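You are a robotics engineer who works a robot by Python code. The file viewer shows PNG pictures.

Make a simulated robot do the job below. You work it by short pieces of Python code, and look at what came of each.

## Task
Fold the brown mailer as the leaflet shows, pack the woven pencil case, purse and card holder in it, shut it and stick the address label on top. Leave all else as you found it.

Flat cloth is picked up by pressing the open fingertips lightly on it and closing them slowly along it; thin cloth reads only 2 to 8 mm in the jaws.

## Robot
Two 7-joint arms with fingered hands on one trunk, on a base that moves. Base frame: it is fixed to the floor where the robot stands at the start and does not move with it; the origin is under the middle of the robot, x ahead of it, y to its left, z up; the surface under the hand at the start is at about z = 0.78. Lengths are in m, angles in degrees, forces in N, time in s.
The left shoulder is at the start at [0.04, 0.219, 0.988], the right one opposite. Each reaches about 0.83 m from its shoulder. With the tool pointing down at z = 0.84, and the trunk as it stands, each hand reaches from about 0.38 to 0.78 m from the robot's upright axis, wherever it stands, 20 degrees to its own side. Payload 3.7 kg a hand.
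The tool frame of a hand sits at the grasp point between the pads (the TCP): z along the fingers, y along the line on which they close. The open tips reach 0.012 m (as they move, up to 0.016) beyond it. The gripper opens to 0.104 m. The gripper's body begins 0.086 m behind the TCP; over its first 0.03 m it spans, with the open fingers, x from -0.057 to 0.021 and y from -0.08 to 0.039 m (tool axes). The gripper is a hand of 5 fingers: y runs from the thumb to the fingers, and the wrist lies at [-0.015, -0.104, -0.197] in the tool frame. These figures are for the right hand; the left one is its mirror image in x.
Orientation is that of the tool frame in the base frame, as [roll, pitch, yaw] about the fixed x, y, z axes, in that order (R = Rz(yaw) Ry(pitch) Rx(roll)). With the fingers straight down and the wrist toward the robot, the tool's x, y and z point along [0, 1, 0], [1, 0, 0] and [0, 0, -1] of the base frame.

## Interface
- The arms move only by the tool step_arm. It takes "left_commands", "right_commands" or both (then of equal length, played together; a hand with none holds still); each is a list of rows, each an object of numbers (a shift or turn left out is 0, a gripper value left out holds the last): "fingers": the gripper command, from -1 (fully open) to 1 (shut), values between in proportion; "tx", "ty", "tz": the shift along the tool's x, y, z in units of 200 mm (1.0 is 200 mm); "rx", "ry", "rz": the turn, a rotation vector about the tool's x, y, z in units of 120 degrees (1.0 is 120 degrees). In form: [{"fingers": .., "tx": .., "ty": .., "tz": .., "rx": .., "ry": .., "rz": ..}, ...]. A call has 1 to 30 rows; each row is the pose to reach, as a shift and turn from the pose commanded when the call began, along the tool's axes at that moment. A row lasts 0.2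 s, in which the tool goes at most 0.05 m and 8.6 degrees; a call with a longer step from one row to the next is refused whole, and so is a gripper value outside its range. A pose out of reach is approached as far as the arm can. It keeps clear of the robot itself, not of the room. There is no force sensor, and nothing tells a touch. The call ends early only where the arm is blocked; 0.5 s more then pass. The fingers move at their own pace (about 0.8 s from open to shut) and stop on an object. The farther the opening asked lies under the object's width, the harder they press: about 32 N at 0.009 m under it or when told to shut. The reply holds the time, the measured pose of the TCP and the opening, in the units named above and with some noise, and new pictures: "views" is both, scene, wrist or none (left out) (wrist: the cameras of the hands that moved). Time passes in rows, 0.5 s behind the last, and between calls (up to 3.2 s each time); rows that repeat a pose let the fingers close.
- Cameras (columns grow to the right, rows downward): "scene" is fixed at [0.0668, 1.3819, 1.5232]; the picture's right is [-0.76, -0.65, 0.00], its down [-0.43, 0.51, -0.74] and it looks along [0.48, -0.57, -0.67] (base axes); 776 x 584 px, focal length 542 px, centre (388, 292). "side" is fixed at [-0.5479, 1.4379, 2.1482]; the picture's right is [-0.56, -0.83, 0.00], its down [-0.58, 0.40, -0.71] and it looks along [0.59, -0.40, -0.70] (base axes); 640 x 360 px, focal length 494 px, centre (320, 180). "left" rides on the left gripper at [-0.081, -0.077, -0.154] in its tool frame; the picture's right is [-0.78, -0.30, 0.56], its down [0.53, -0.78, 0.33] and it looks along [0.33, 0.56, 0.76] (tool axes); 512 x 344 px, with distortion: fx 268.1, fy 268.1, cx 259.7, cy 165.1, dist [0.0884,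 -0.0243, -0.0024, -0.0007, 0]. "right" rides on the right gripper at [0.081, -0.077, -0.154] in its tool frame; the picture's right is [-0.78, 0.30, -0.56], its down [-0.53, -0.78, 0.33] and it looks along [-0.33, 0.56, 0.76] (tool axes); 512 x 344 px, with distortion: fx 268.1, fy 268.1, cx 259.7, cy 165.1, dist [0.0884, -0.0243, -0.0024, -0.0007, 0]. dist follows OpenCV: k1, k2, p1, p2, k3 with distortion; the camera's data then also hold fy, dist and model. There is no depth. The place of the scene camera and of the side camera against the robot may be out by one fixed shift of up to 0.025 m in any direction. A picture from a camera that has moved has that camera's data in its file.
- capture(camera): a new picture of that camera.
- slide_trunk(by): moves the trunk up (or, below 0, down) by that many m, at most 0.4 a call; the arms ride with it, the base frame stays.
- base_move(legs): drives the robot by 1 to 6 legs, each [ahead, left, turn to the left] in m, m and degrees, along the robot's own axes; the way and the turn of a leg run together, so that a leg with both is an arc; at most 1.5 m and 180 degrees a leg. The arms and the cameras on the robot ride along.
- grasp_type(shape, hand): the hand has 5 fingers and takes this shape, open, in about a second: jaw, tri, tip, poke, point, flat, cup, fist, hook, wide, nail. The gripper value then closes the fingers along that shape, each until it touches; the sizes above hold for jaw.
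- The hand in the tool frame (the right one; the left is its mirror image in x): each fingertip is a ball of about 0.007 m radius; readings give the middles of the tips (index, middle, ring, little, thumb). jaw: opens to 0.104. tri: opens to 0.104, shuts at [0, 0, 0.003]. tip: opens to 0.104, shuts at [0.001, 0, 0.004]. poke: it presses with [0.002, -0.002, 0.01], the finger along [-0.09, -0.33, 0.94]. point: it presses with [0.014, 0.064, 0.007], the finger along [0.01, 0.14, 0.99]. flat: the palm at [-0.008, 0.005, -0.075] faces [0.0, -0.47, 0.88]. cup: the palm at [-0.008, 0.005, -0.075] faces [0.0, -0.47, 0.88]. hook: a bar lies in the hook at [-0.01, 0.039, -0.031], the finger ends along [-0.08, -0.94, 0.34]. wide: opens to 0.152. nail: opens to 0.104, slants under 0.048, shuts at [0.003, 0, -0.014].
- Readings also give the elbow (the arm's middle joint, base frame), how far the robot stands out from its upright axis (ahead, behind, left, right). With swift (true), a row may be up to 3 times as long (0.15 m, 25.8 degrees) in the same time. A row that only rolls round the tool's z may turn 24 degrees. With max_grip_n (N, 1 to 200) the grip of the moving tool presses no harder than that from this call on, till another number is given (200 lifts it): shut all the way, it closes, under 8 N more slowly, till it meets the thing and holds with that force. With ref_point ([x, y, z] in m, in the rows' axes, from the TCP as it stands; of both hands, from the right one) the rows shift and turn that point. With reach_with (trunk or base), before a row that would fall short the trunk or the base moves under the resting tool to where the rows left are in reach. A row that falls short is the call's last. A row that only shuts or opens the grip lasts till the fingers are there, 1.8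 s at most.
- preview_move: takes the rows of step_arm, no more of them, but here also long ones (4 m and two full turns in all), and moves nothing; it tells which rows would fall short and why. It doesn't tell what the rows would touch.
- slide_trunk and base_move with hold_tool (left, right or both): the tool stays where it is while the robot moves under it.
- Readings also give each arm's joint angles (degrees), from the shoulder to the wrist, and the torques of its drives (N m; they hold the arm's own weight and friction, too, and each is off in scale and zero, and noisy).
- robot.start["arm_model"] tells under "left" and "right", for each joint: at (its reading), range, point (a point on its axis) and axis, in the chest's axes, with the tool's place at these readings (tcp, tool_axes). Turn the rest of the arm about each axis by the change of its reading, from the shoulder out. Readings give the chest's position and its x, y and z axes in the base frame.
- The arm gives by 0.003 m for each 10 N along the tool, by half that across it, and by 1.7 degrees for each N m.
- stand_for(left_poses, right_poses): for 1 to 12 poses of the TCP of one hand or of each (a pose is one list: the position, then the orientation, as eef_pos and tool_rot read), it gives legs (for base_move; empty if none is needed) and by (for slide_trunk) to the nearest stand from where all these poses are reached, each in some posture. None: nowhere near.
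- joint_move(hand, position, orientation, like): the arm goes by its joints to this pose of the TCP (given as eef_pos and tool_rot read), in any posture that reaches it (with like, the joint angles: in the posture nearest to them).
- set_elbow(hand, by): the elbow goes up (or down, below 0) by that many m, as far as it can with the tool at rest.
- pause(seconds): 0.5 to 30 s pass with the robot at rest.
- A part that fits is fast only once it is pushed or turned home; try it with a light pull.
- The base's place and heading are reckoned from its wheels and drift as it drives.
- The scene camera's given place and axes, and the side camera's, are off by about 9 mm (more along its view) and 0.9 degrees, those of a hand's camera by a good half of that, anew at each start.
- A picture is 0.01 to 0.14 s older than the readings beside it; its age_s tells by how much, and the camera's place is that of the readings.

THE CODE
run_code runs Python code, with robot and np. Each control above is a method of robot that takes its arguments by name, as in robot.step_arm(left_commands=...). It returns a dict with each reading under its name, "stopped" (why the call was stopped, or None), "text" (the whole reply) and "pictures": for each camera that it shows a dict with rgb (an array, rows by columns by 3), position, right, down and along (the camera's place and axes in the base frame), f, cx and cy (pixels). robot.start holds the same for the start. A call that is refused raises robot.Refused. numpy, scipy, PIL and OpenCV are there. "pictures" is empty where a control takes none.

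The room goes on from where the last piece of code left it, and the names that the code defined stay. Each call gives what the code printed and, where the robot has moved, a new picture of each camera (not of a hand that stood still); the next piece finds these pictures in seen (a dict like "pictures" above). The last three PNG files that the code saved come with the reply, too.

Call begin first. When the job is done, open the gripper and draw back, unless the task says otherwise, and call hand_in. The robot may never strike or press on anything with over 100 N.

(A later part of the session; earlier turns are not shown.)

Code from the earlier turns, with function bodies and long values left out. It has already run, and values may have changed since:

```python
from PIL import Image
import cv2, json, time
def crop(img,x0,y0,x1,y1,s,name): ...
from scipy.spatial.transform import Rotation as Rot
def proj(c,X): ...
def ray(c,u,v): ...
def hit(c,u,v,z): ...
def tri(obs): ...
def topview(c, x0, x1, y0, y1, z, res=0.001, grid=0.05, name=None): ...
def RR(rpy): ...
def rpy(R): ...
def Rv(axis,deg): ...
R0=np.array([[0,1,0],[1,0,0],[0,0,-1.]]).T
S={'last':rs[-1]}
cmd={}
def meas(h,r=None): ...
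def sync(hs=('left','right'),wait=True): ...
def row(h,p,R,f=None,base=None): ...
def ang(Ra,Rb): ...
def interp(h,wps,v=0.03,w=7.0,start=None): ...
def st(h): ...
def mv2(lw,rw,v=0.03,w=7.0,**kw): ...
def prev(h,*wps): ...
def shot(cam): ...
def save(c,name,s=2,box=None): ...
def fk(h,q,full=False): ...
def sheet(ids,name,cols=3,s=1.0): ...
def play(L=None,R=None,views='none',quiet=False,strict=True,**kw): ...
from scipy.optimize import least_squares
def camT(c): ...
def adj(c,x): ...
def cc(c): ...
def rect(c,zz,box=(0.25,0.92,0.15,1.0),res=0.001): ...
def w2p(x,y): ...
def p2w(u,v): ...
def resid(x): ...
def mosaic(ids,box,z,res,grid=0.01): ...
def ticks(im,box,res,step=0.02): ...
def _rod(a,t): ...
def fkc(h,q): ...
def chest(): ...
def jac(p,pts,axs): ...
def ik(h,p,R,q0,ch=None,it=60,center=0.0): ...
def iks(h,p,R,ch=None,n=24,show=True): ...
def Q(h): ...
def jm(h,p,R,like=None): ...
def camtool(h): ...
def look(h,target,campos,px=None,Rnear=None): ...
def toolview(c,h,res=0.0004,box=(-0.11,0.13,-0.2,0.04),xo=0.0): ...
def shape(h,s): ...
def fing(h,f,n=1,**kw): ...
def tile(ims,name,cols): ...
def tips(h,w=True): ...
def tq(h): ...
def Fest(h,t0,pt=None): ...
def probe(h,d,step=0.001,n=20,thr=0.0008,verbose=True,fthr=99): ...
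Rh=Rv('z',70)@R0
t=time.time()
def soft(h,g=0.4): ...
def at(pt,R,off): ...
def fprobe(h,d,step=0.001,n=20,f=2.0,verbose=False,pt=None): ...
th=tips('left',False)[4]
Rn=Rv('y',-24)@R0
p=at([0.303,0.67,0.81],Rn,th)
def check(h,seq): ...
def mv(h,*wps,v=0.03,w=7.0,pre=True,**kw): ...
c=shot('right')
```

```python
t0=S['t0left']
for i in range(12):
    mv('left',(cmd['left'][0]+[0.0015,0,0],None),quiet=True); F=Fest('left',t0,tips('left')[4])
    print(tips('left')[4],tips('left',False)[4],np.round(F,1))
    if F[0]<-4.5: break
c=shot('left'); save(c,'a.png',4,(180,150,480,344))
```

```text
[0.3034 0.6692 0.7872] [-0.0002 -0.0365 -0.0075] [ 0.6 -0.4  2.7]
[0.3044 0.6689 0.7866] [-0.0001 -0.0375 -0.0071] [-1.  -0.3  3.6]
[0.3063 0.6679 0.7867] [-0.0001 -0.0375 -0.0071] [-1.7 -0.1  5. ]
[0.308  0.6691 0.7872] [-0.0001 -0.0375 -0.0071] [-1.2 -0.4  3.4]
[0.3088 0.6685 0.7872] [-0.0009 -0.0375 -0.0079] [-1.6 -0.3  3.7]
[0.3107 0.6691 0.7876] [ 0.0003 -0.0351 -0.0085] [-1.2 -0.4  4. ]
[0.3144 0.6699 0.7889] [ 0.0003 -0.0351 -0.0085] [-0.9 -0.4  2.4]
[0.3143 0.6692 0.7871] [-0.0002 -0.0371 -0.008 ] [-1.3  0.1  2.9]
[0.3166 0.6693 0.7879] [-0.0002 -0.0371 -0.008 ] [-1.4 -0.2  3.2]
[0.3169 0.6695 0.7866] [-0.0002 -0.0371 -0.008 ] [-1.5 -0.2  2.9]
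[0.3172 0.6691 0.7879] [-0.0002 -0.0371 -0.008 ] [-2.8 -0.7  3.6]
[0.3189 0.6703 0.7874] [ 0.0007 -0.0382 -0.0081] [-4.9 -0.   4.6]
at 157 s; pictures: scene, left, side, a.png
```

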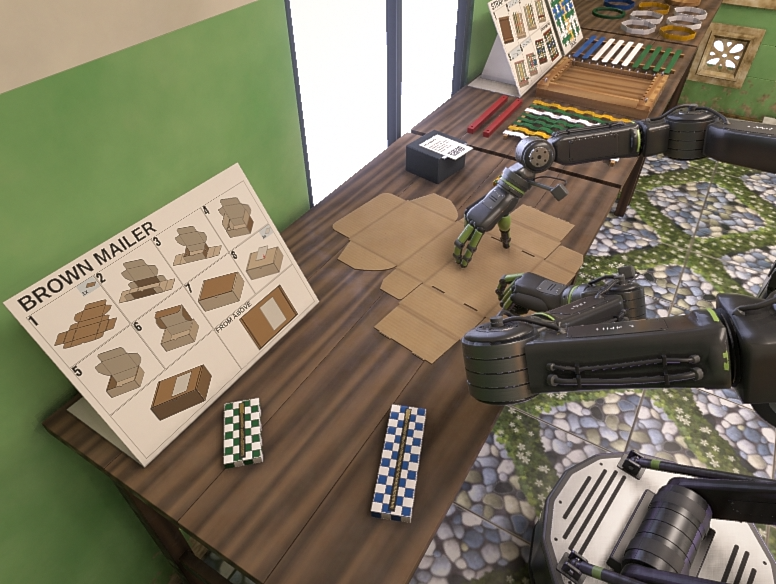

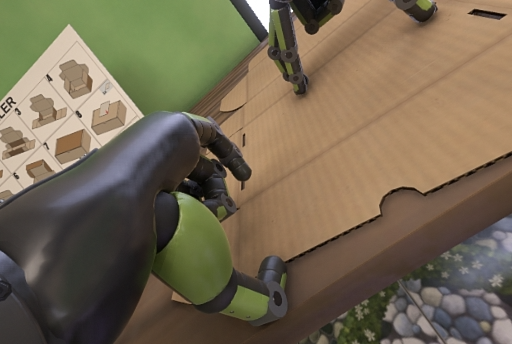

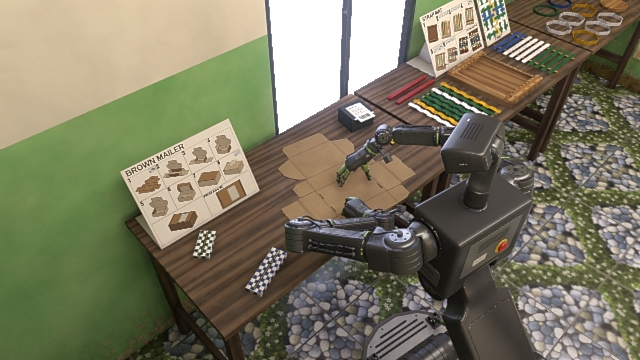

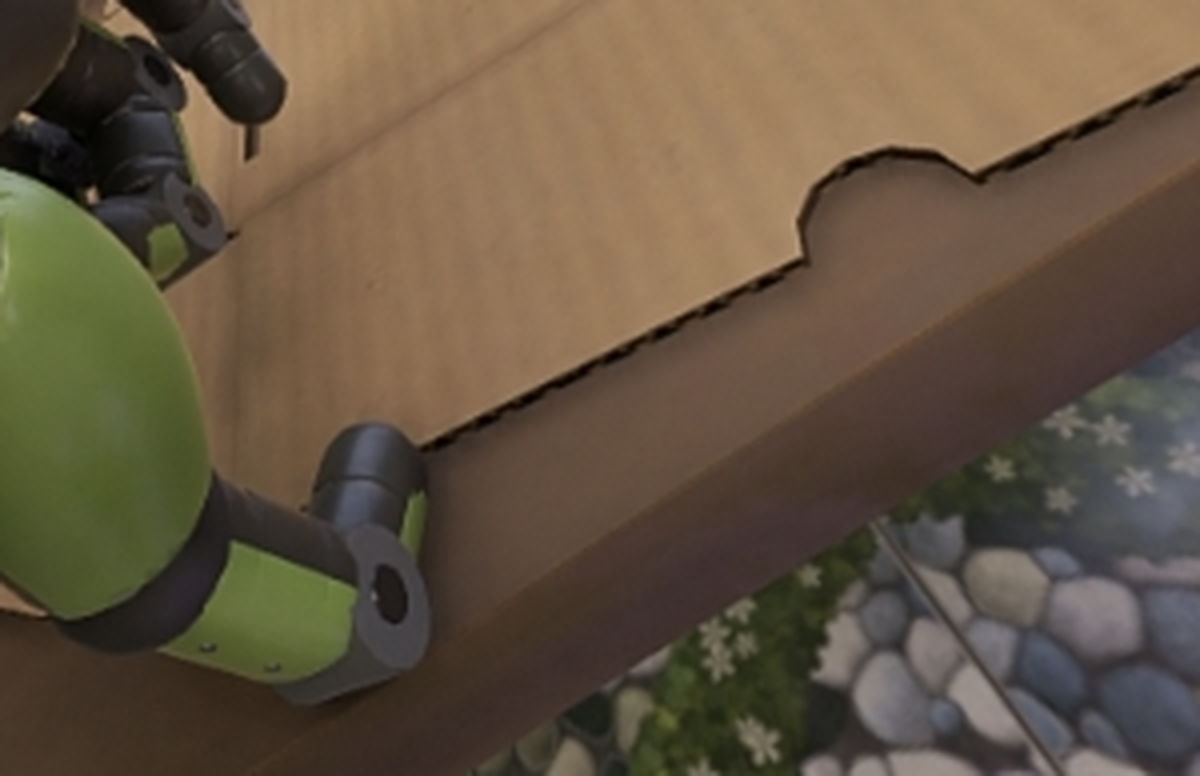

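```python
def arc(h,c,axis,deg,off,turn=0.0,dr=0.0,step=3.0):
    # rotate the tool point 'off' about the line (c,axis); tool turns by turn*deg; radius changes by dr
    p,R=cmd[h]; a=np.array(axis,float); a/=np.linalg.norm(a); c=np.array(c,float); q=p+R@off-c; ax=a*(q@a); rad=q-ax; r=np.linalg.norm(rad)
    n=max(1,int(np.ceil(abs(deg)/step))); out=[]
    for i in range(1,n+1):
        s=i/n; Ri=Rv(a,deg*s*turn)@R if turn else R
        out.append((at(c+ax+Rv(a,deg*s)@rad*(r+dr*s)/r,Ri,off),Ri))
    return out
CF=np.array([0.398,0.67,0.783])
for k in range(3):
    mv('left',*arc('left',CF,[0,1,0],4,th,turn=0.5,step=1.0),quiet=True); print(tips('left')[4],np.round(Fest('left',t0,tips('left')[4]),1))
c=shot('left'); save(c,'a.png',4,(180,150,480,344))
```

```text
[0.3209 0.6707 0.7906] [-3.3  0.4 -0.7]
[0.3251 0.6693 0.7987] [-0.9 -0.1  0.3]
[0.3223 0.6695 0.8031] [-0.9 -0.2  0.4]
at 161 s; pictures: scene, left, side, a.png
```

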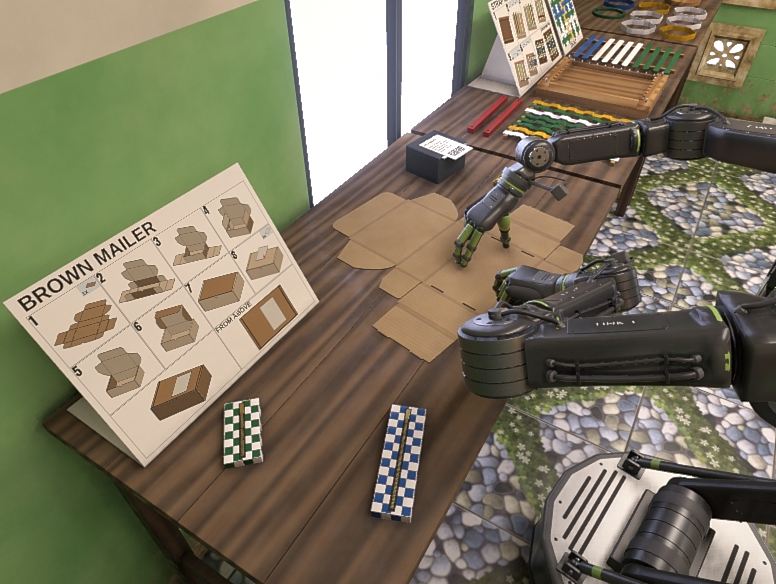

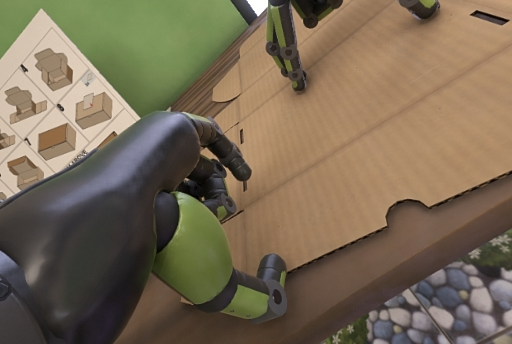

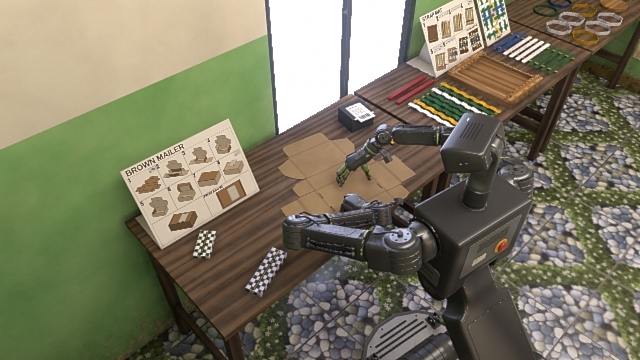

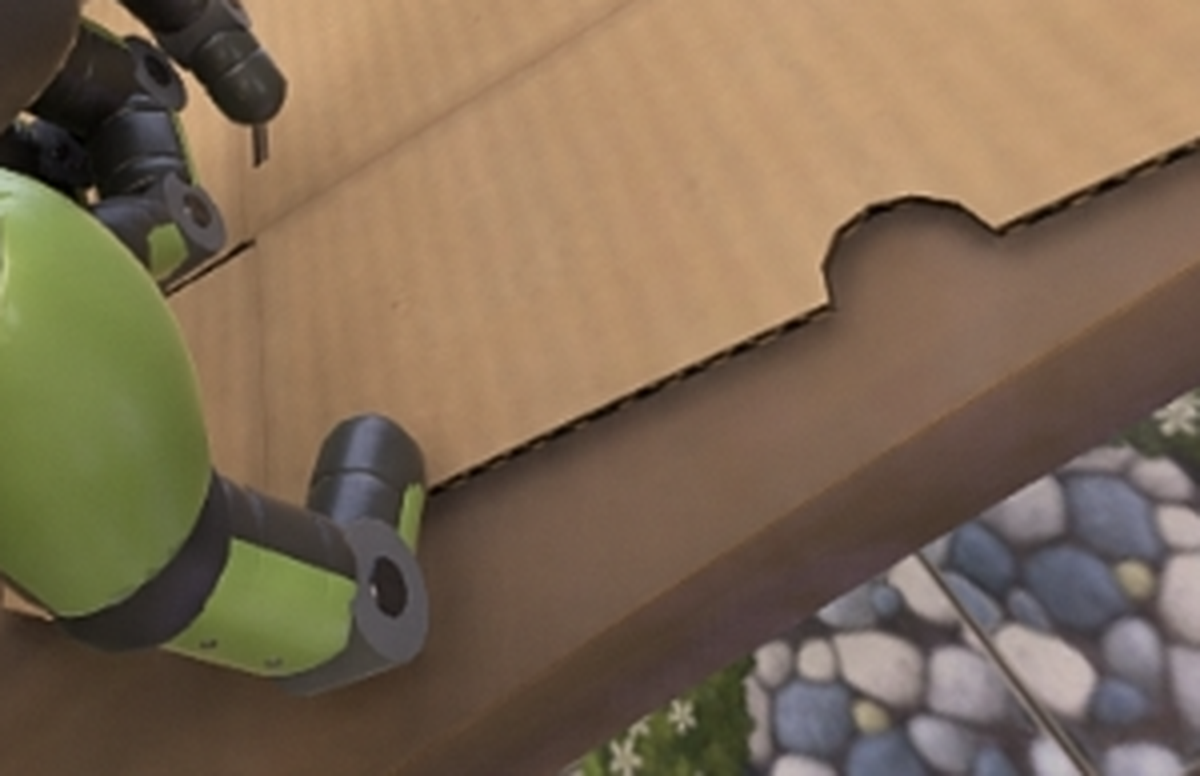

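```python
def mir(P): return [(x,-y) for x,y in P]
notch=[(-0.1492+0.011*np.sin(t),0.011*np.cos(t)) for t in np.linspace(0,np.pi,7)]
earF=[(-0.0775,0.1125),(-0.0775,0.1825),(-0.132,0.1825),(-0.1445,0.158),(-0.1472,0.1125)]
earB=[(0.0775,0.1125),(0.0775,0.1825),(0.131,0.1825),(0.1435,0.158),(0.1465,0.1125)]
wing=[(0.150,0.104),(0.153,0.117),(0.160,0.130),(0.181,0.150),(0.2125,0.170),(0.2635,0.170),(0.2855,0.104)]
sideO=[(-0.075,0.1175),(-0.075,0.191),(0.075,0.191),(0.075,0.1175)]
strip=[(-0.072,0.191),(-0.072,0.198),(0.072,0.198),(0.072,0.191)]
inner=[(-0.0715,0.198),(-0.0683,0.2708),(-0.0525,0.2708),(-0.051,0.274),(-0.0275,0.274),(-0.026,0.2708),(0.026,0.2708),(0.0275,0.274),(0.051,0.274),(0.0525,0.2708),(0.0683,0.2708),(0.0715,0.198)]
PAN={ # name:(parent,hinge point,axis,polygon)
'base':(None,None,None,[(-0.0733,-0.1175),(-0.0733,0.1175),(0.0733,0.1175),(0.0733,-0.1175)]),
'F':('base',(-0.0733,0),(0,1,0),[(-0.0733,0.1125),(-0.1492,0.1125)]+notch+[(-0.1492,-0.1125),(-0.0733,-0.1125)]),
'B':('base',(0.0733,0),(0,-1,0),[(0.0733,0.1125),(0.148,0.1125),(0.148,-0.1125),(0.0733,-0.1125)]),
'lid':('B',(0.148,0),(0,-1,0),[(0.148,0.104),(0.2925,0.104),(0.2925,-0.104),(0.148,-0.104)]),
'tuck':('lid',(0.2925,0),(0,-1,0),[(0.2925,0.0997),(0.343,0.0997),(0.3557,0.0944),(0.361,0.0817),(0.361,-0.0817),(0.3557,-0.0944),(0.343,-0.0997),(0.2925,-0.0997)])}
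for s,sg in(('L',1),('R',-1)):
    m=(lambda P:P) if sg>0 else mir
    PAN['eF'+s]=('F',(0,0.1125*sg),(sg,0,0),m(earF)); PAN['eB'+s]=('B',(0,0.1125*sg),(sg,0,0),m(earB)); PAN['w'+s]=('lid',(0,0.104*sg),(sg,0,0),m(wing))
    PAN['o'+s]=('base',(0,0.1175*sg),(sg,0,0),m(sideO)); PAN['s'+s]=('o'+s,(0,0.191*sg),(sg,0,0),m(strip)); PAN['i'+s]=('s'+s,(0,0.198*sg),(sg,0,0),m(inner))
SLOTS=[[(sx*0.0238,sy*0.1068),(sx*0.0545,sy*0.1068),(sx*0.0545,sy*0.1112),(sx*0.0238,sy*0.1112)] for sx in(1,-1) for sy in(1,-1)]
BX=dict(x=0.4702,y=0.5885,z=0.7838,yaw=-0.65,roll=0.,pitch=0.,**{k:0. for k in PAN if k!='base'})
HZ=0.0
def frames(b):
    T={'base':(RR([b['roll'],b['pitch'],b['yaw']]),np.array([b['x'],b['y'],b['z']]))}
    for k,(par,hp,ax,_) in PAN.items():
        if par is None: continue
        R,t=T[par]; Ri=_rod(np.array(ax,float),np.radians(b[k])); h=np.array([*hp,HZ]); T[k]=(R@Ri,t+R@(h-Ri@h))
    return T
def W(k,X,Y,Z=0.,b=None):
    R,t=frames(b or BX)[k]; return R@np.array([X,Y,Z])+t
def polys(b):
    T=frames(b); out={k:np.array([[*p,0] for p in PAN[k][3]])@T[k][0].T+T[k][1] for k in PAN}
    for i,s in enumerate(SLOTS): out['slot%d'%i]=np.array([[*p,0] for p in s])@T['base'][0].T+T['base'][1]
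    return out
def overlay(c,b=None,s=2,box=None,name=None,gamma=0.8,draw=True):
    b=b or BX; c=cc(c); img=c['rgb']; box=box or (0,0,img.shape[1],img.shape[0])
    im=np.array(Image.fromarray(img[box[1]:box[3],box[0]:box[2]]).resize((int((box[2]-box[0])*s),int((box[3]-box[1])*s)),Image.LANCZOS))
    im=(255*(im/255.)**gamma).astype(np.uint8); ov=im.copy()
    for k,Pp in (polys(b).items() if draw else []):
        for a,e in zip(Pp,np.roll(Pp,-1,0)):
            X=a+(e-a)*np.linspace(0,1,12)[:,None]; ok=((X-c['position'])@c['along'])>0.02
            uv=(proj(c,X)+0.5-box[:2])*s-0.5; ok&=np.abs(uv).max(1)<5000
            for i in range(11):
                if ok[i] and ok[i+1]: cv2.line(ov,tuple((uv[i]*16).astype(int).tolist()),tuple((uv[i+1]*16).astype(int).tolist()),(0,255,255),1,cv2.LINE_AA,4)
    im=cv2.addWeighted(im,0.4,ov,0.6,0)
    for u in range((box[0]//20+1)*20,box[2],20):
        q=int((u+0.5-box[0])*s); cv2.line(im,(q,0),(q,5),(255,255,0),1)
        if u%40==0 or s>=2.5: cv2.putText(im,str(u),(q-10,16),0,0.35,(255,255,0),1)
    for v in range((box[1]//20+1)*20,box[3],20):
        q=int((v+0.5-box[1])*s); cv2.line(im,(0,q),(5,q),(255,255,0),1); cv2.putText(im,str(v),(7,q+4),0,0.35,(255,255,0),1)
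    if name: Image.fromarray(im).save(name)
    return im
cl=shot('left');cr=shot('right');cs=shot('scene')
overlay(cl,s=3,box=(170,0,512,344),name='a.png'); overlay(cs,s=4,box=(320,180,600,380),name='b.png'); overlay(cr,s=2,name='c.png');
```

```text
at 161 s; pictures: a.png, b.png, c.png
```

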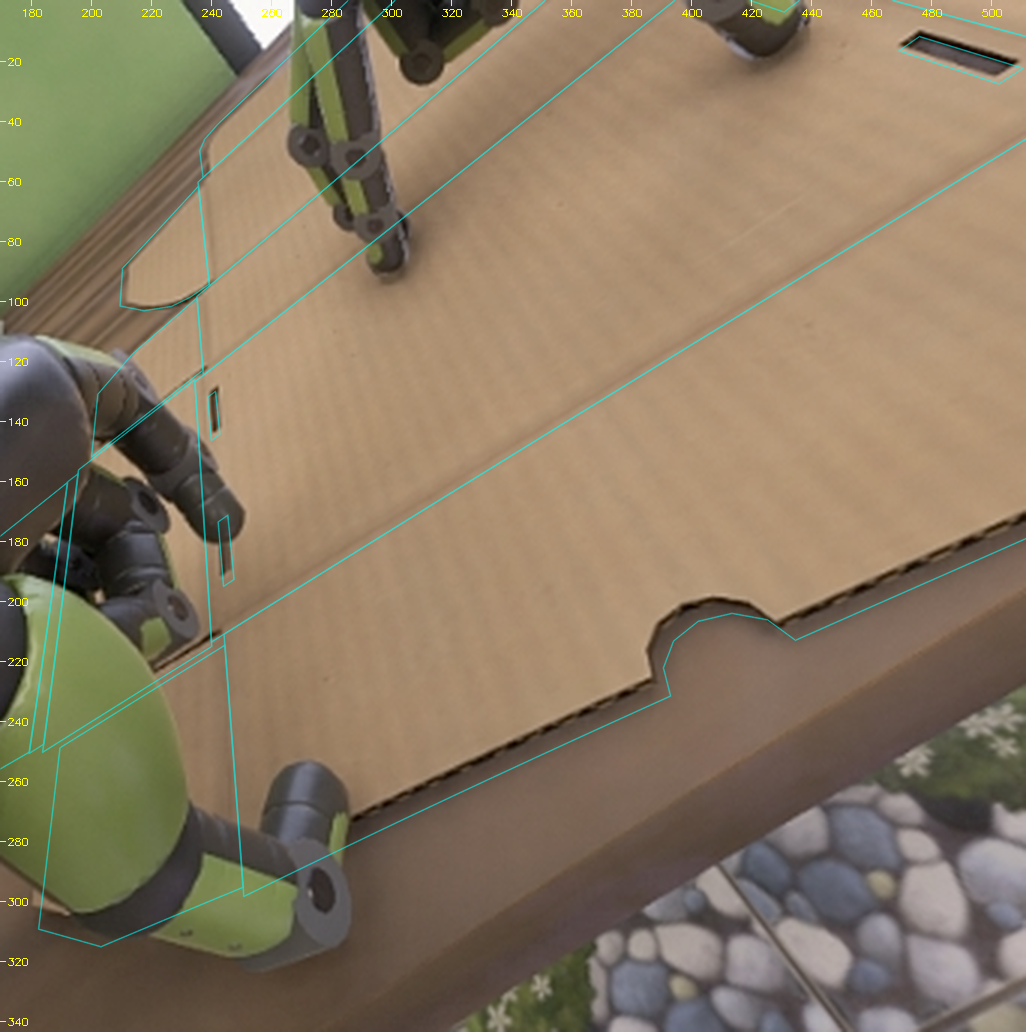

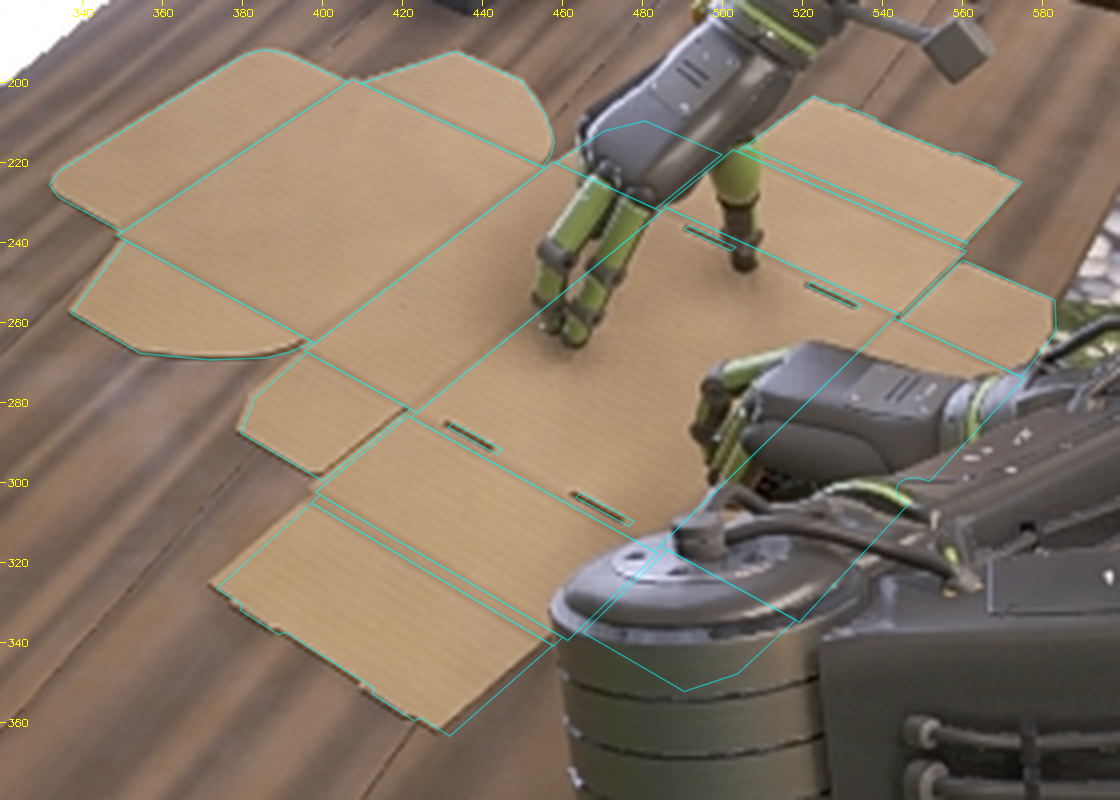

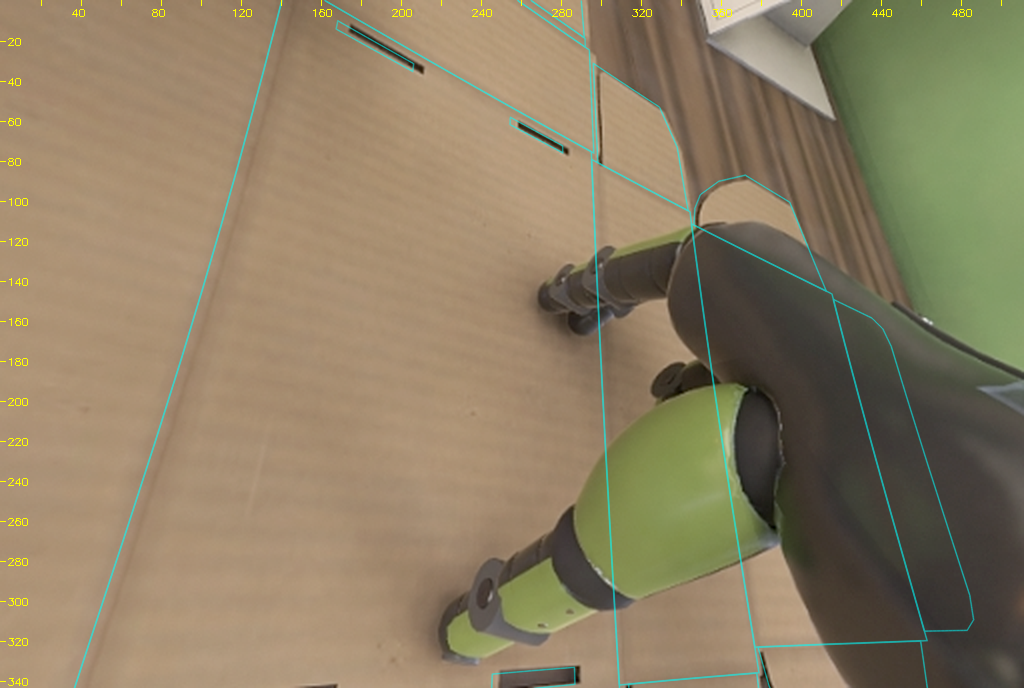

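```python
def fit(obs,free,b=None,upd=True):
    # obs: (cam,panel,X,Y,u,v)
    b=dict(b or BX); sc_=[0.001 if k in'xyz' else 1. for k in free]; cs={id(o[0]):cc(o[0]) for o in obs}
    def f(x):
        bb=dict(b); bb.update({k:b[k]+v*s for k,v,s in zip(free,x,sc_)}); T=frames(bb)
        return np.concatenate([proj(cs[id(c)],T[k][0]@[X,Y,0]+T[k][1])-[u,v] for c,k,X,Y,u,v in obs]+[x*0.002])
    s=least_squares(f,np.zeros(len(free)),loss='soft_l1'); b.update({k:float(b[k]+v*q) for k,v,q in zip(free,s.x,sc_)})
    print({k:round(b[k],4) for k in free},'res',np.round(np.linalg.norm(s.fun[:2*len(obs)].reshape(-1,2),axis=1),1))
    if upd: BX.update(b)
    return b
def px(box,s,u,v): return box[0]+u/s-0.5,box[1]+v/s-0.5
bl=(170,0); 
fit([(cl,'base',-0.039,-0.109,*px(bl,3,960,53)),(cl,'base',0.039,0.109,*px(bl,3,214,409)),(cr,'base',-0.039,0.109,*px((0,0),2,386,49)),(cr,'base',0.039,0.109,*px((0,0),2,543,138)),
     (cl,'F',-0.1492,0.011,*px(bl,3,652,677)),(cl,'F',-0.1492,-0.011,*px(bl,3,778,620))],['x','y','yaw','F'])
mv('right',(cmd['right'][0]+[0,0,-0.003],None),quiet=True)
Rn=Rv('y',-24)@R0
mv('left',(at([0.305,0.67,0.803],Rn,th),Rn),(at([0.305,0.67,0.790],Rn,th),Rn),v=0.006,quiet=True); t0=tq('left')
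for i in range(14):
    mv('left',(cmd['left'][0]+[0.002,0,0],None),quiet=True); F=Fest('left',t0,tips('left')[4])
    print(tips('left')[4],np.round(F,1))
    if F[0]<-3.5: break
```

```text
{'x': 0.4719, 'y': 0.5874, 'yaw': -1.2637, 'F': 3.7531} res [1.2 0.7 2.1 1.4 0.2 0.2]
[0.3052 0.6685 0.7897] [-1.3  0.4  1.3]
[0.308  0.6696 0.791 ] [-1.5  0.8  2. ]
[0.3107 0.6681 0.7908] [-0.6  0.3  0.3]
[0.3136 0.6683 0.7913] [-1.6  1.   1.9]
[0.3136 0.6687 0.7915] [-1.1  0.3  1.1]
[0.3164 0.6692 0.7905] [-0.6  0.2  0.3]
[0.3186 0.6687 0.7906] [-1.3  0.3  1.5]
[0.3217 0.6685 0.7903] [-0.7  0.2  0.5]
[0.322  0.6691 0.7911] [-3.   0.1  1. ]
[0.3231 0.6693 0.7901] [-5.2  1.4  1. ]
at 170 s; pictures: scene, right, left, side
```

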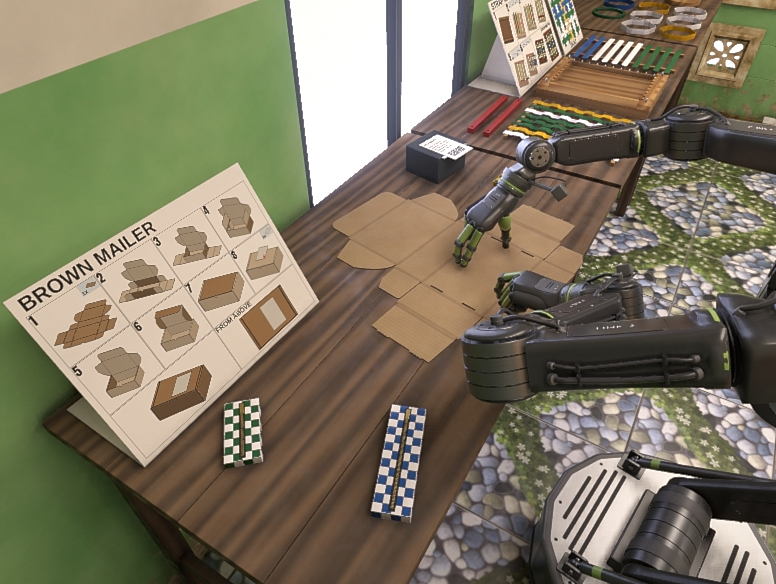

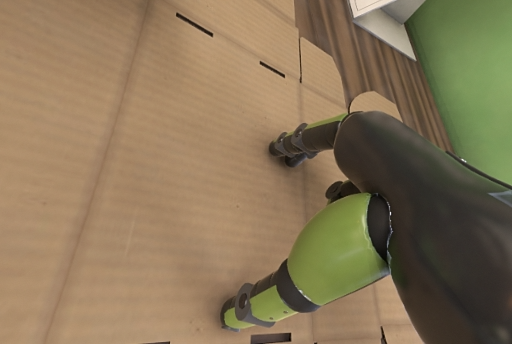

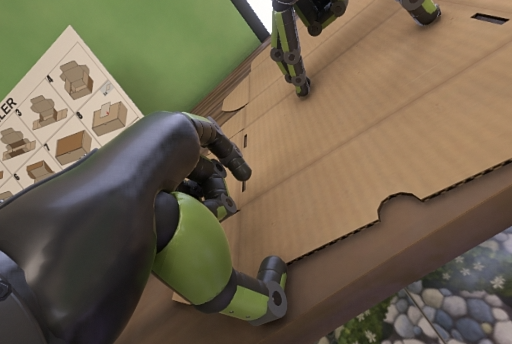

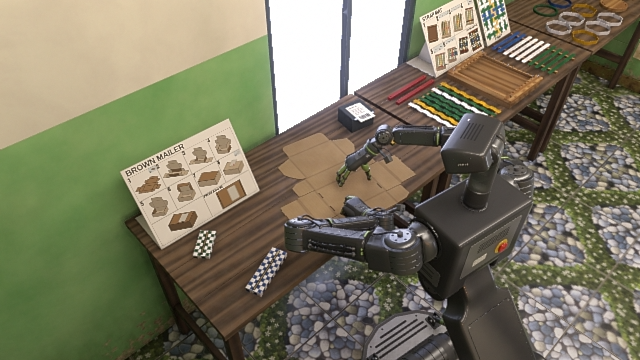

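```python
CF=W('base',-0.0733,0.08); AF=frames(BX)['base'][0][:,1]
for k in range(5):
    mv('left',*arc('left',CF,AF,5,th,turn=0,dr=-0.0007,step=1.25),quiet=True); print(tips('left')[4],np.round(Fest('left',t0,tips('left')[4]),1))
cl=shot('left'); overlay(cl,s=3,box=(170,0,512,344),name='a.png');
```

```text
[0.3237 0.6698 0.7965] [-5.4  1.7 -0.9]
[0.3282 0.67   0.8038] [-1.5  0.3  0.7]
[0.331  0.6698 0.8103] [-1.   0.2  0.5]
[0.3341 0.6685 0.8159] [-1.4  0.4  0.8]
[0.3374 0.6694 0.8212] [-1.6  0.5  0.5]
at 178 s; pictures: scene, right, left, side, a.png
```

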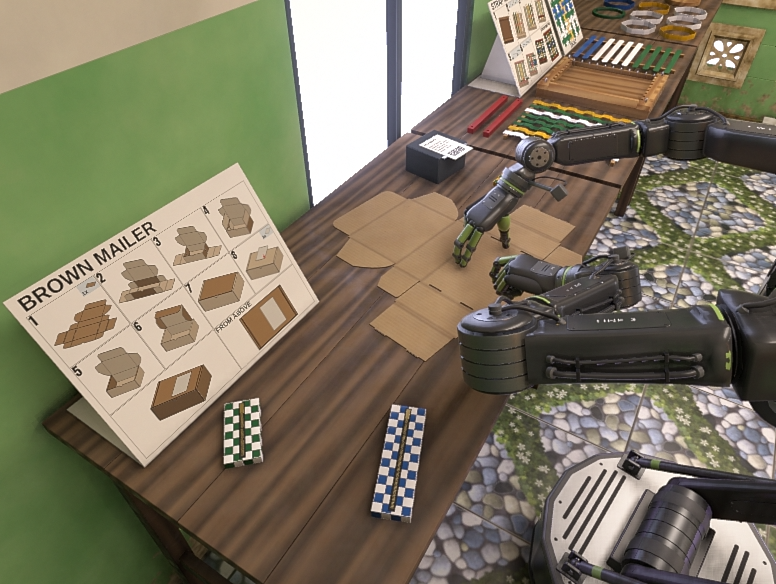

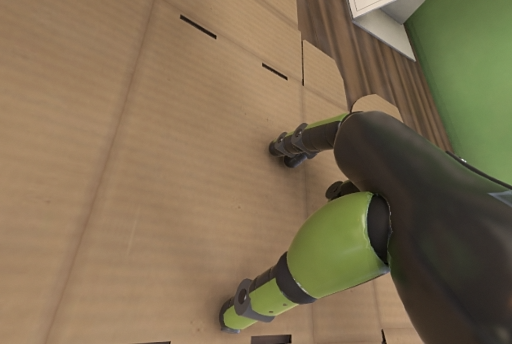

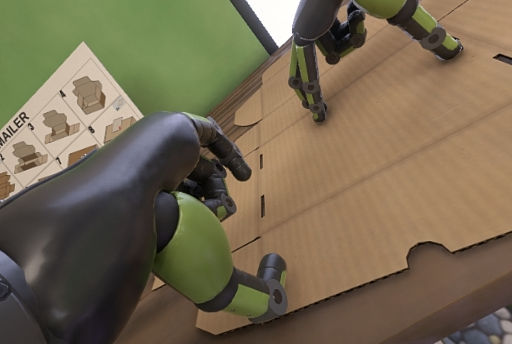

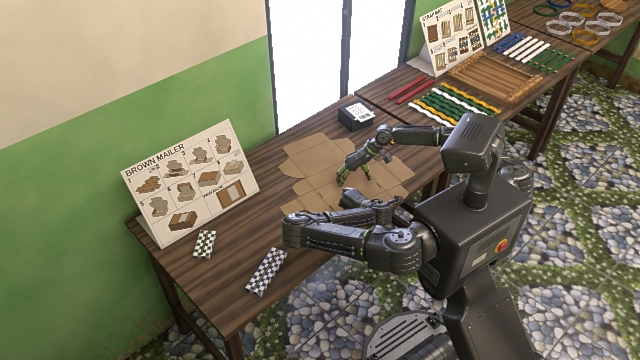

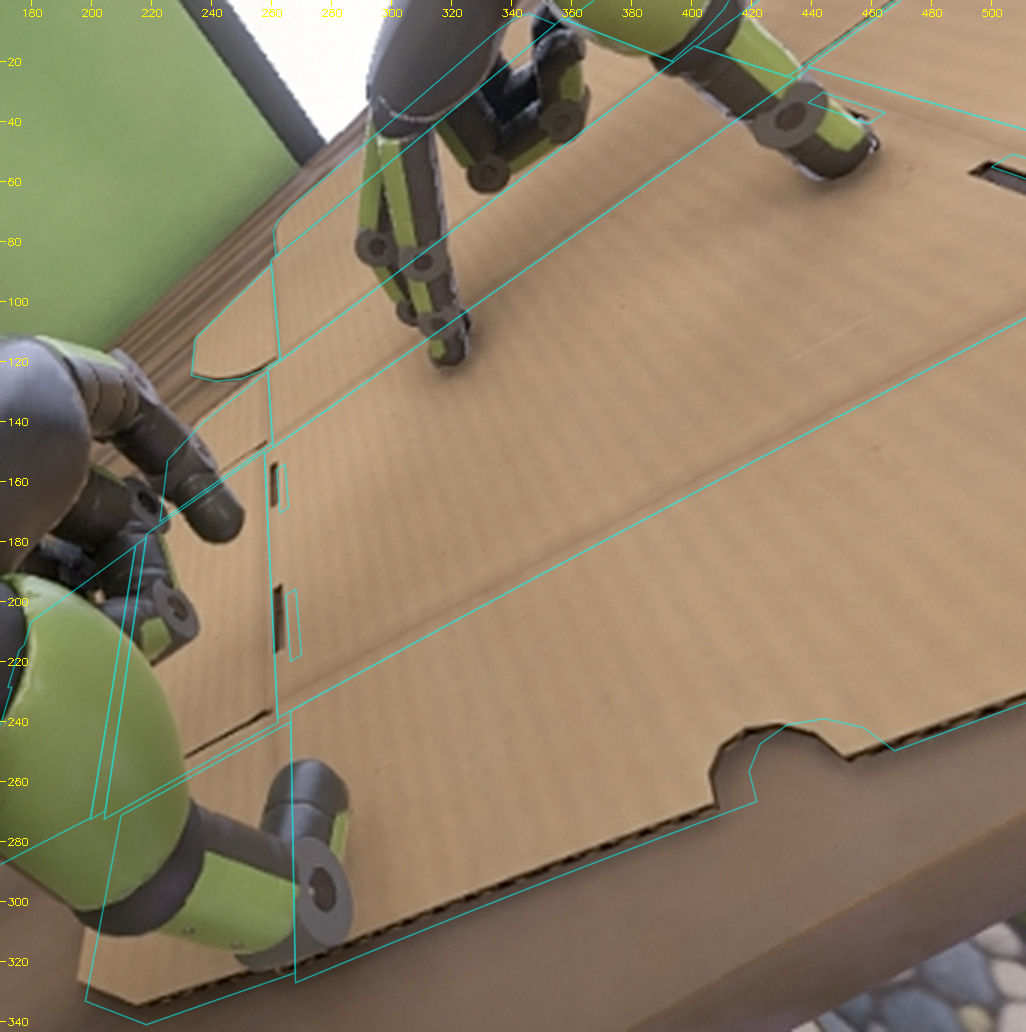

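```python
mv('left',(cmd['left'][0]+[0,0.03,0.04],None),quiet=True)
p,R=cmd['right']; t0r=tq('right')
mv('right',(p+[-0.042,0,0],Rv('z',2.5)@R),v=0.005); print(Fest('right',S.get('t0right',t0r)))
cl=shot('left');cr=shot('right');cs=shot('scene')
BX['x']-=0.040; BX['yaw']=0
overlay(cl,s=2,name='a.png'); overlay(cs,s=4,box=(320,180,620,400),name='b.png'); overlay(cr,s=2,name='c.png');
```

```text
right pos [0.4603 0.5497 0.7932] rot [178.4   0.5 162.1] err mm [4.4 0.6 4.1] deg 1.8 w 0.1001 q [73, 31, -87, 82, 94, -47, -29]
[3.4967 0.1957 1.6141]
at 181 s; pictures: scene, right, left, side, a.png, b.png, c.png
```

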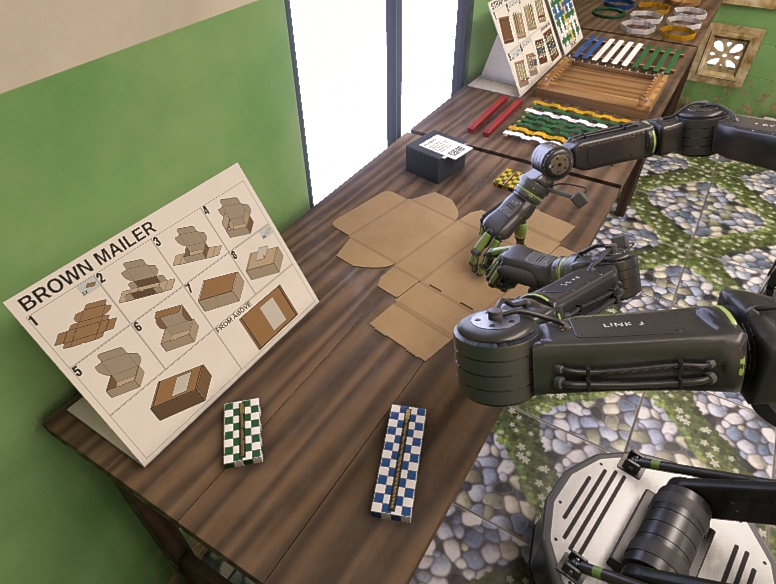

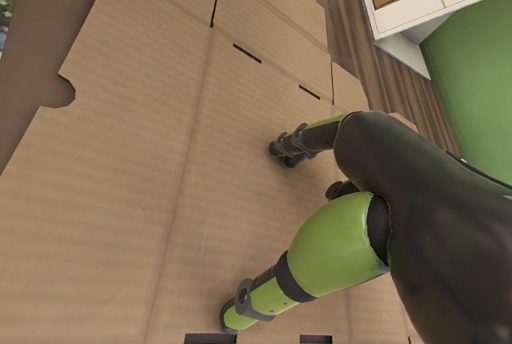

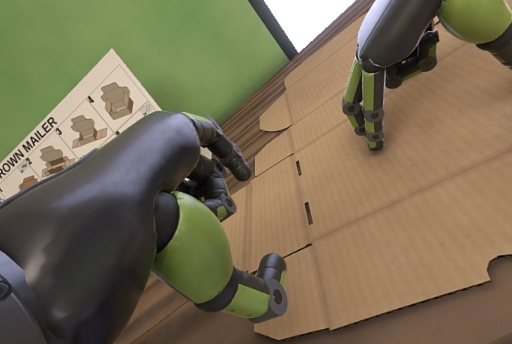

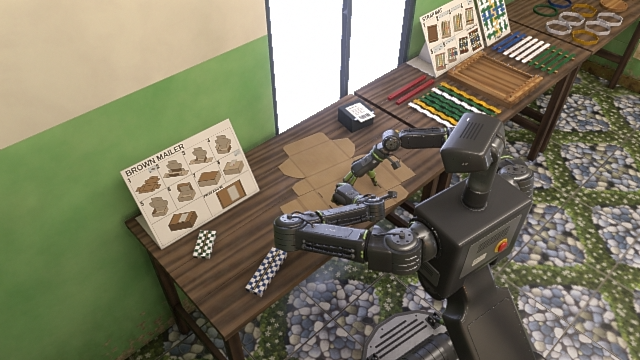

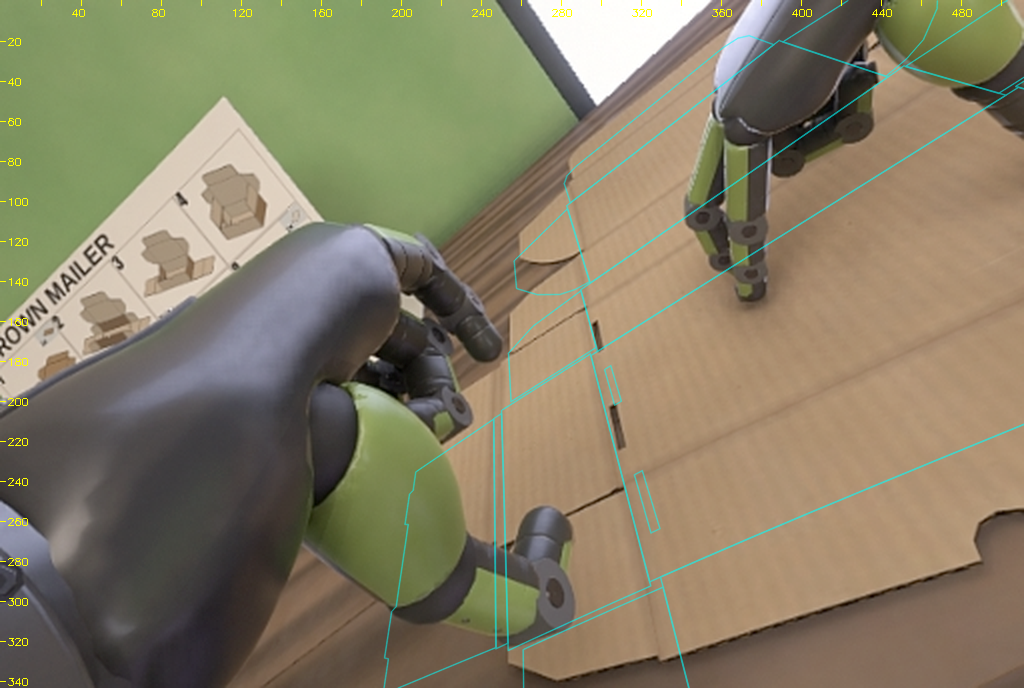

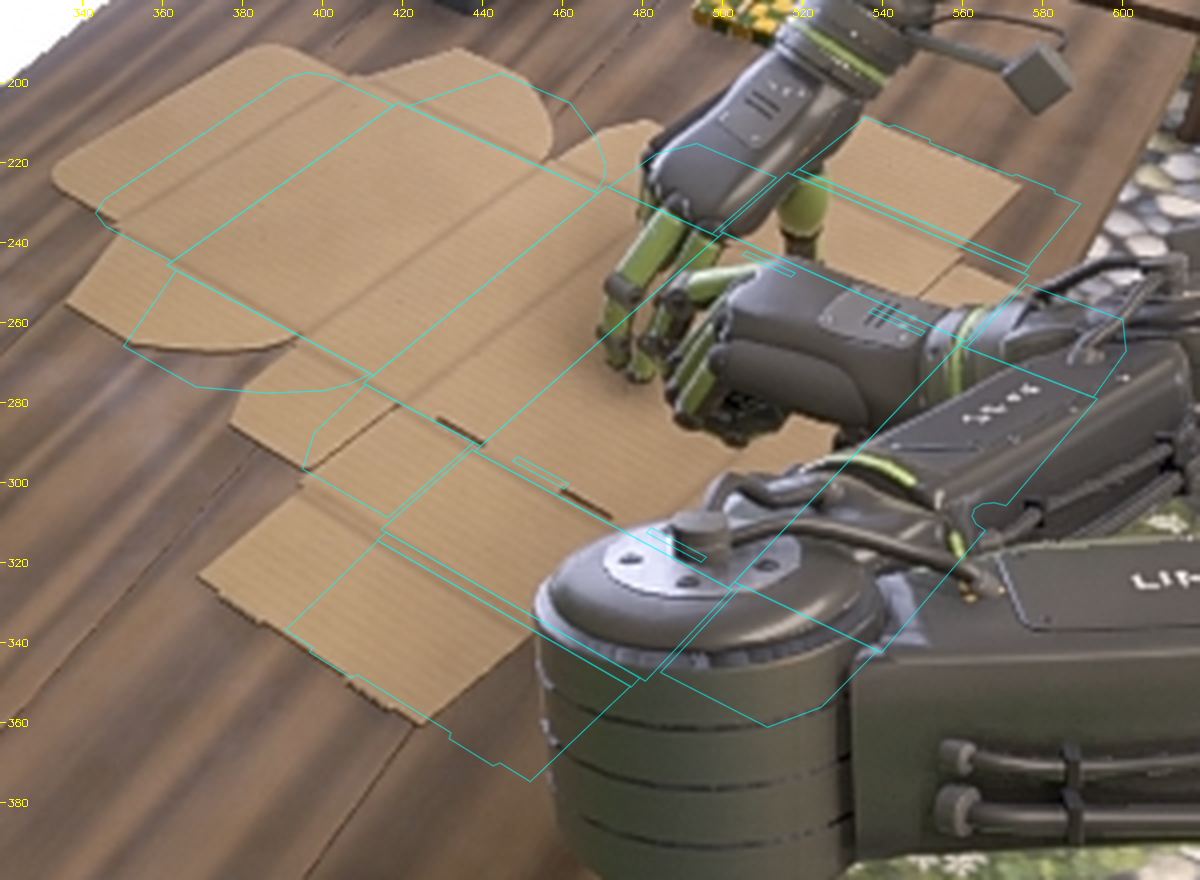

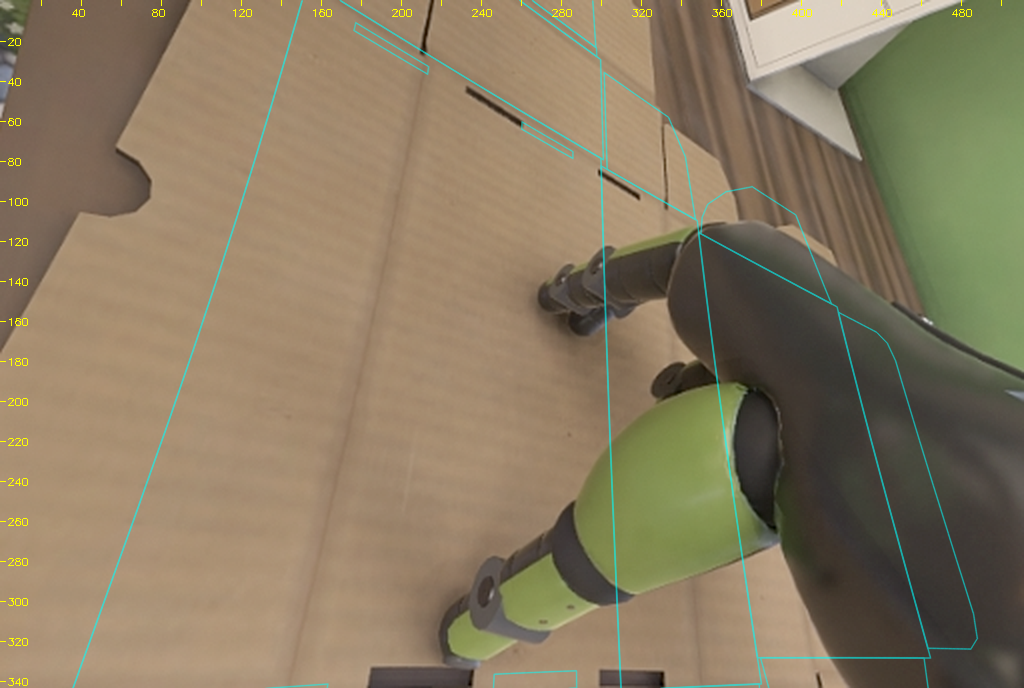

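```python
BX['x']+=0.040; BX['yaw']=-2.5
fit([(cl,'base',0.039,0.109,*px((0,0),2,597,335)),(cl,'base',-0.039,0.109,*px((0,0),2,617,426)),(cr,'base',-0.039,0.109,*px((0,0),2,494,107)),(cr,'base',0.039,0.109,*px((0,0),2,619,185)),
     (cs,'iL',0.0683,0.2708,*px((320,180),4,198,577)),(cs,'iR',-0.0683,-0.2708,*px((320,180),4,1021,186)),
     (cl,'F',-0.1492,0.011,*px((0,0),2,981,560)),(cr,'F',-0.1492,0.011,*px((0,0),2,117,148)),(cr,'F',-0.1492,-0.011,*px((0,0),2,80,212))],['x','y','yaw','F'])
Rh=Rv('z',85)@R0
p,R=cmd['right']
mv('right',(p+[0,0,0.02],None),([0.515,0.585,0.81],Rh),v=0.015); soft('right')
mv('right',([0.515,0.585,0.799],Rh),v=0.01,quiet=True); soft('right')
fprobe('right',[0,0,-1],step=0.0015,n=16,f=15); print(tips('right'))
```

```text
{'x': 0.4767, 'y': 0.5894, 'yaw': -2.0355, 'F': -0.6415} res [0.4 0.9 1.6 2.  0.6 0.6 0.8 1.2 0.7]
right pos [0.5142 0.5849 0.8099] rot [179.9  -0.2 175.1] err mm [-0.8 -0.1 -0.1] deg 0.2 w 0.0981 q [75, 13, -80, 50, 106, -63, -58]
right touch [1.9, 4.7, 4.6, 7.9, 11.2, 13.3, 15.3] F [-1.4 -2.9 15.3]
[[0.513  0.644  0.7898]
 [0.5283 0.6426 0.7889]
 [0.5386 0.5753 0.8464]
 [0.5497 0.5731 0.8528]
 [0.5103 0.5266 0.7894]]
at 189 s; pictures: scene, right, side
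```

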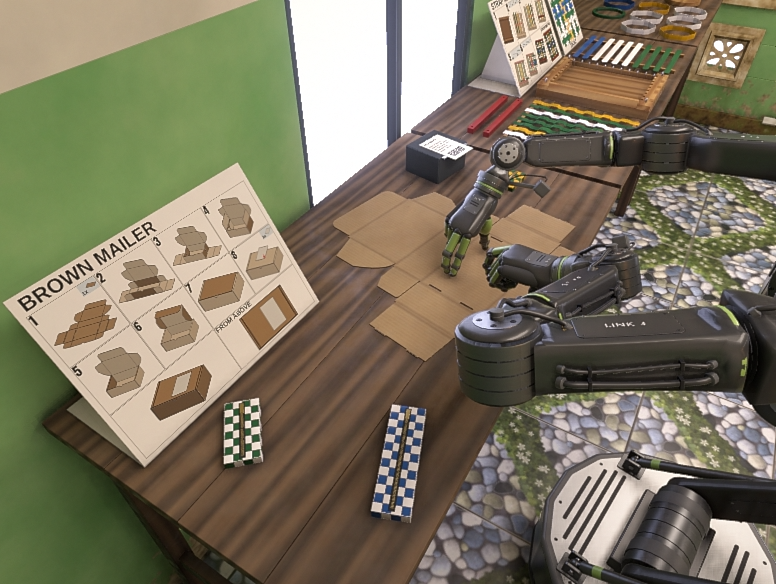

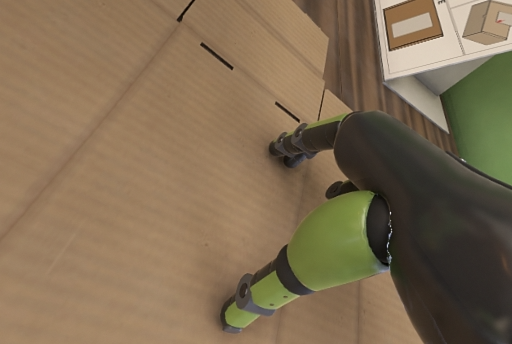

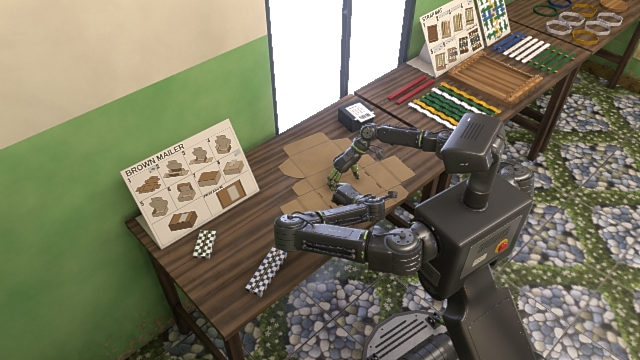

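```python
BX['F']=0
e=W('F',-0.1492,0.035); print(e)
Rn=Rv('z',BX['yaw'])@Rv('y',-27)@R0
mv('left',(at([e[0]-0.016,e[1],0.82],Rn,th),Rn),(at([e[0]-0.016,e[1],0.796],Rn,th),Rn),v=0.015); soft('left')
fprobe('left',[0,0,-1],n=14,f=2.0,pt=4); t0=S['t0left']
for i in range(14):
    mv('left',(cmd['left'][0]+[0.0015,0,0],None),quiet=True); F=Fest('left',t0,tips('left')[4])
    print(tips('left')[4],np.round(F,1))
    if F[0]<-6: break
CF=W('base',-0.0733,0.035); AF=frames(BX)['base'][0][:,1]
ims=[overlay(shot('left'),s=3,box=(220,200,420,344),draw=False)]
for k in range(5):
    mv('left',*arc('left',CF,AF,2.5,th,turn=0,step=1.25),quiet=True); print(tips('left')[4],np.round(Fest('left',t0,tips('left')[4]),1))
    ims.append(overlay(shot('left'),s=3,box=(220,200,420,344),draw=False))
tile(ims,'a.png',3)
```

```text
[0.3289 0.6297 0.7838]
left pos [0.3485 0.6273 0.8077] rot [152.6   0.1  87.8] err mm [-0.2 -0.8  1.9] deg 0.4 w 0.057 q [70, 24, -112, 127, -4, -101, 109]
left touch [0.2, 0.2, 0.1, -0.1, -0.0, -0.7, 0.9, 2.0, 2.9] F [ 0.  -0.1  2.9]
[0.3121 0.63   0.7884] [-1.4 -0.1  4.3]
[0.3129 0.6297 0.7871] [-2.6  0.1  6.9]
[0.3146 0.6286 0.7872] [-2.2  0.5  5.6]
[0.3178 0.6297 0.787 ] [-2.4 -0.8  5.6]
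[0.3193 0.6297 0.7874] [-1.5 -1.6  5. ]
[0.3203 0.6299 0.7882] [-1.6 -1.5  4.1]
[0.3199 0.6305 0.7866] [-1.5 -1.1  3.5]
[0.3212 0.6281 0.7873] [-2.6  0.1  5.4]
[0.3238 0.6281 0.7874] [-2.6 -0.3  5.5]
[0.3239 0.6291 0.7881] [-4.6  0.6  5.5]
[0.3244 0.6297 0.7877] [-7.2  1.2  5.9]
[0.3252 0.6281 0.7887] [-5.3  0.2  0.4]
[0.3249 0.6296 0.7917] [-5.3 -0.  -1.2]
[0.3266 0.6285 0.7953] [-5.1  0.1 -0.9]
[0.3253 0.6299 0.7974] [-5.2  0.3 -2. ]
[0.3332 0.6292 0.801 ] [ 0.5 -0.6 -1.2]
at 210 s; pictures: scene, right, left, side, a.png
```

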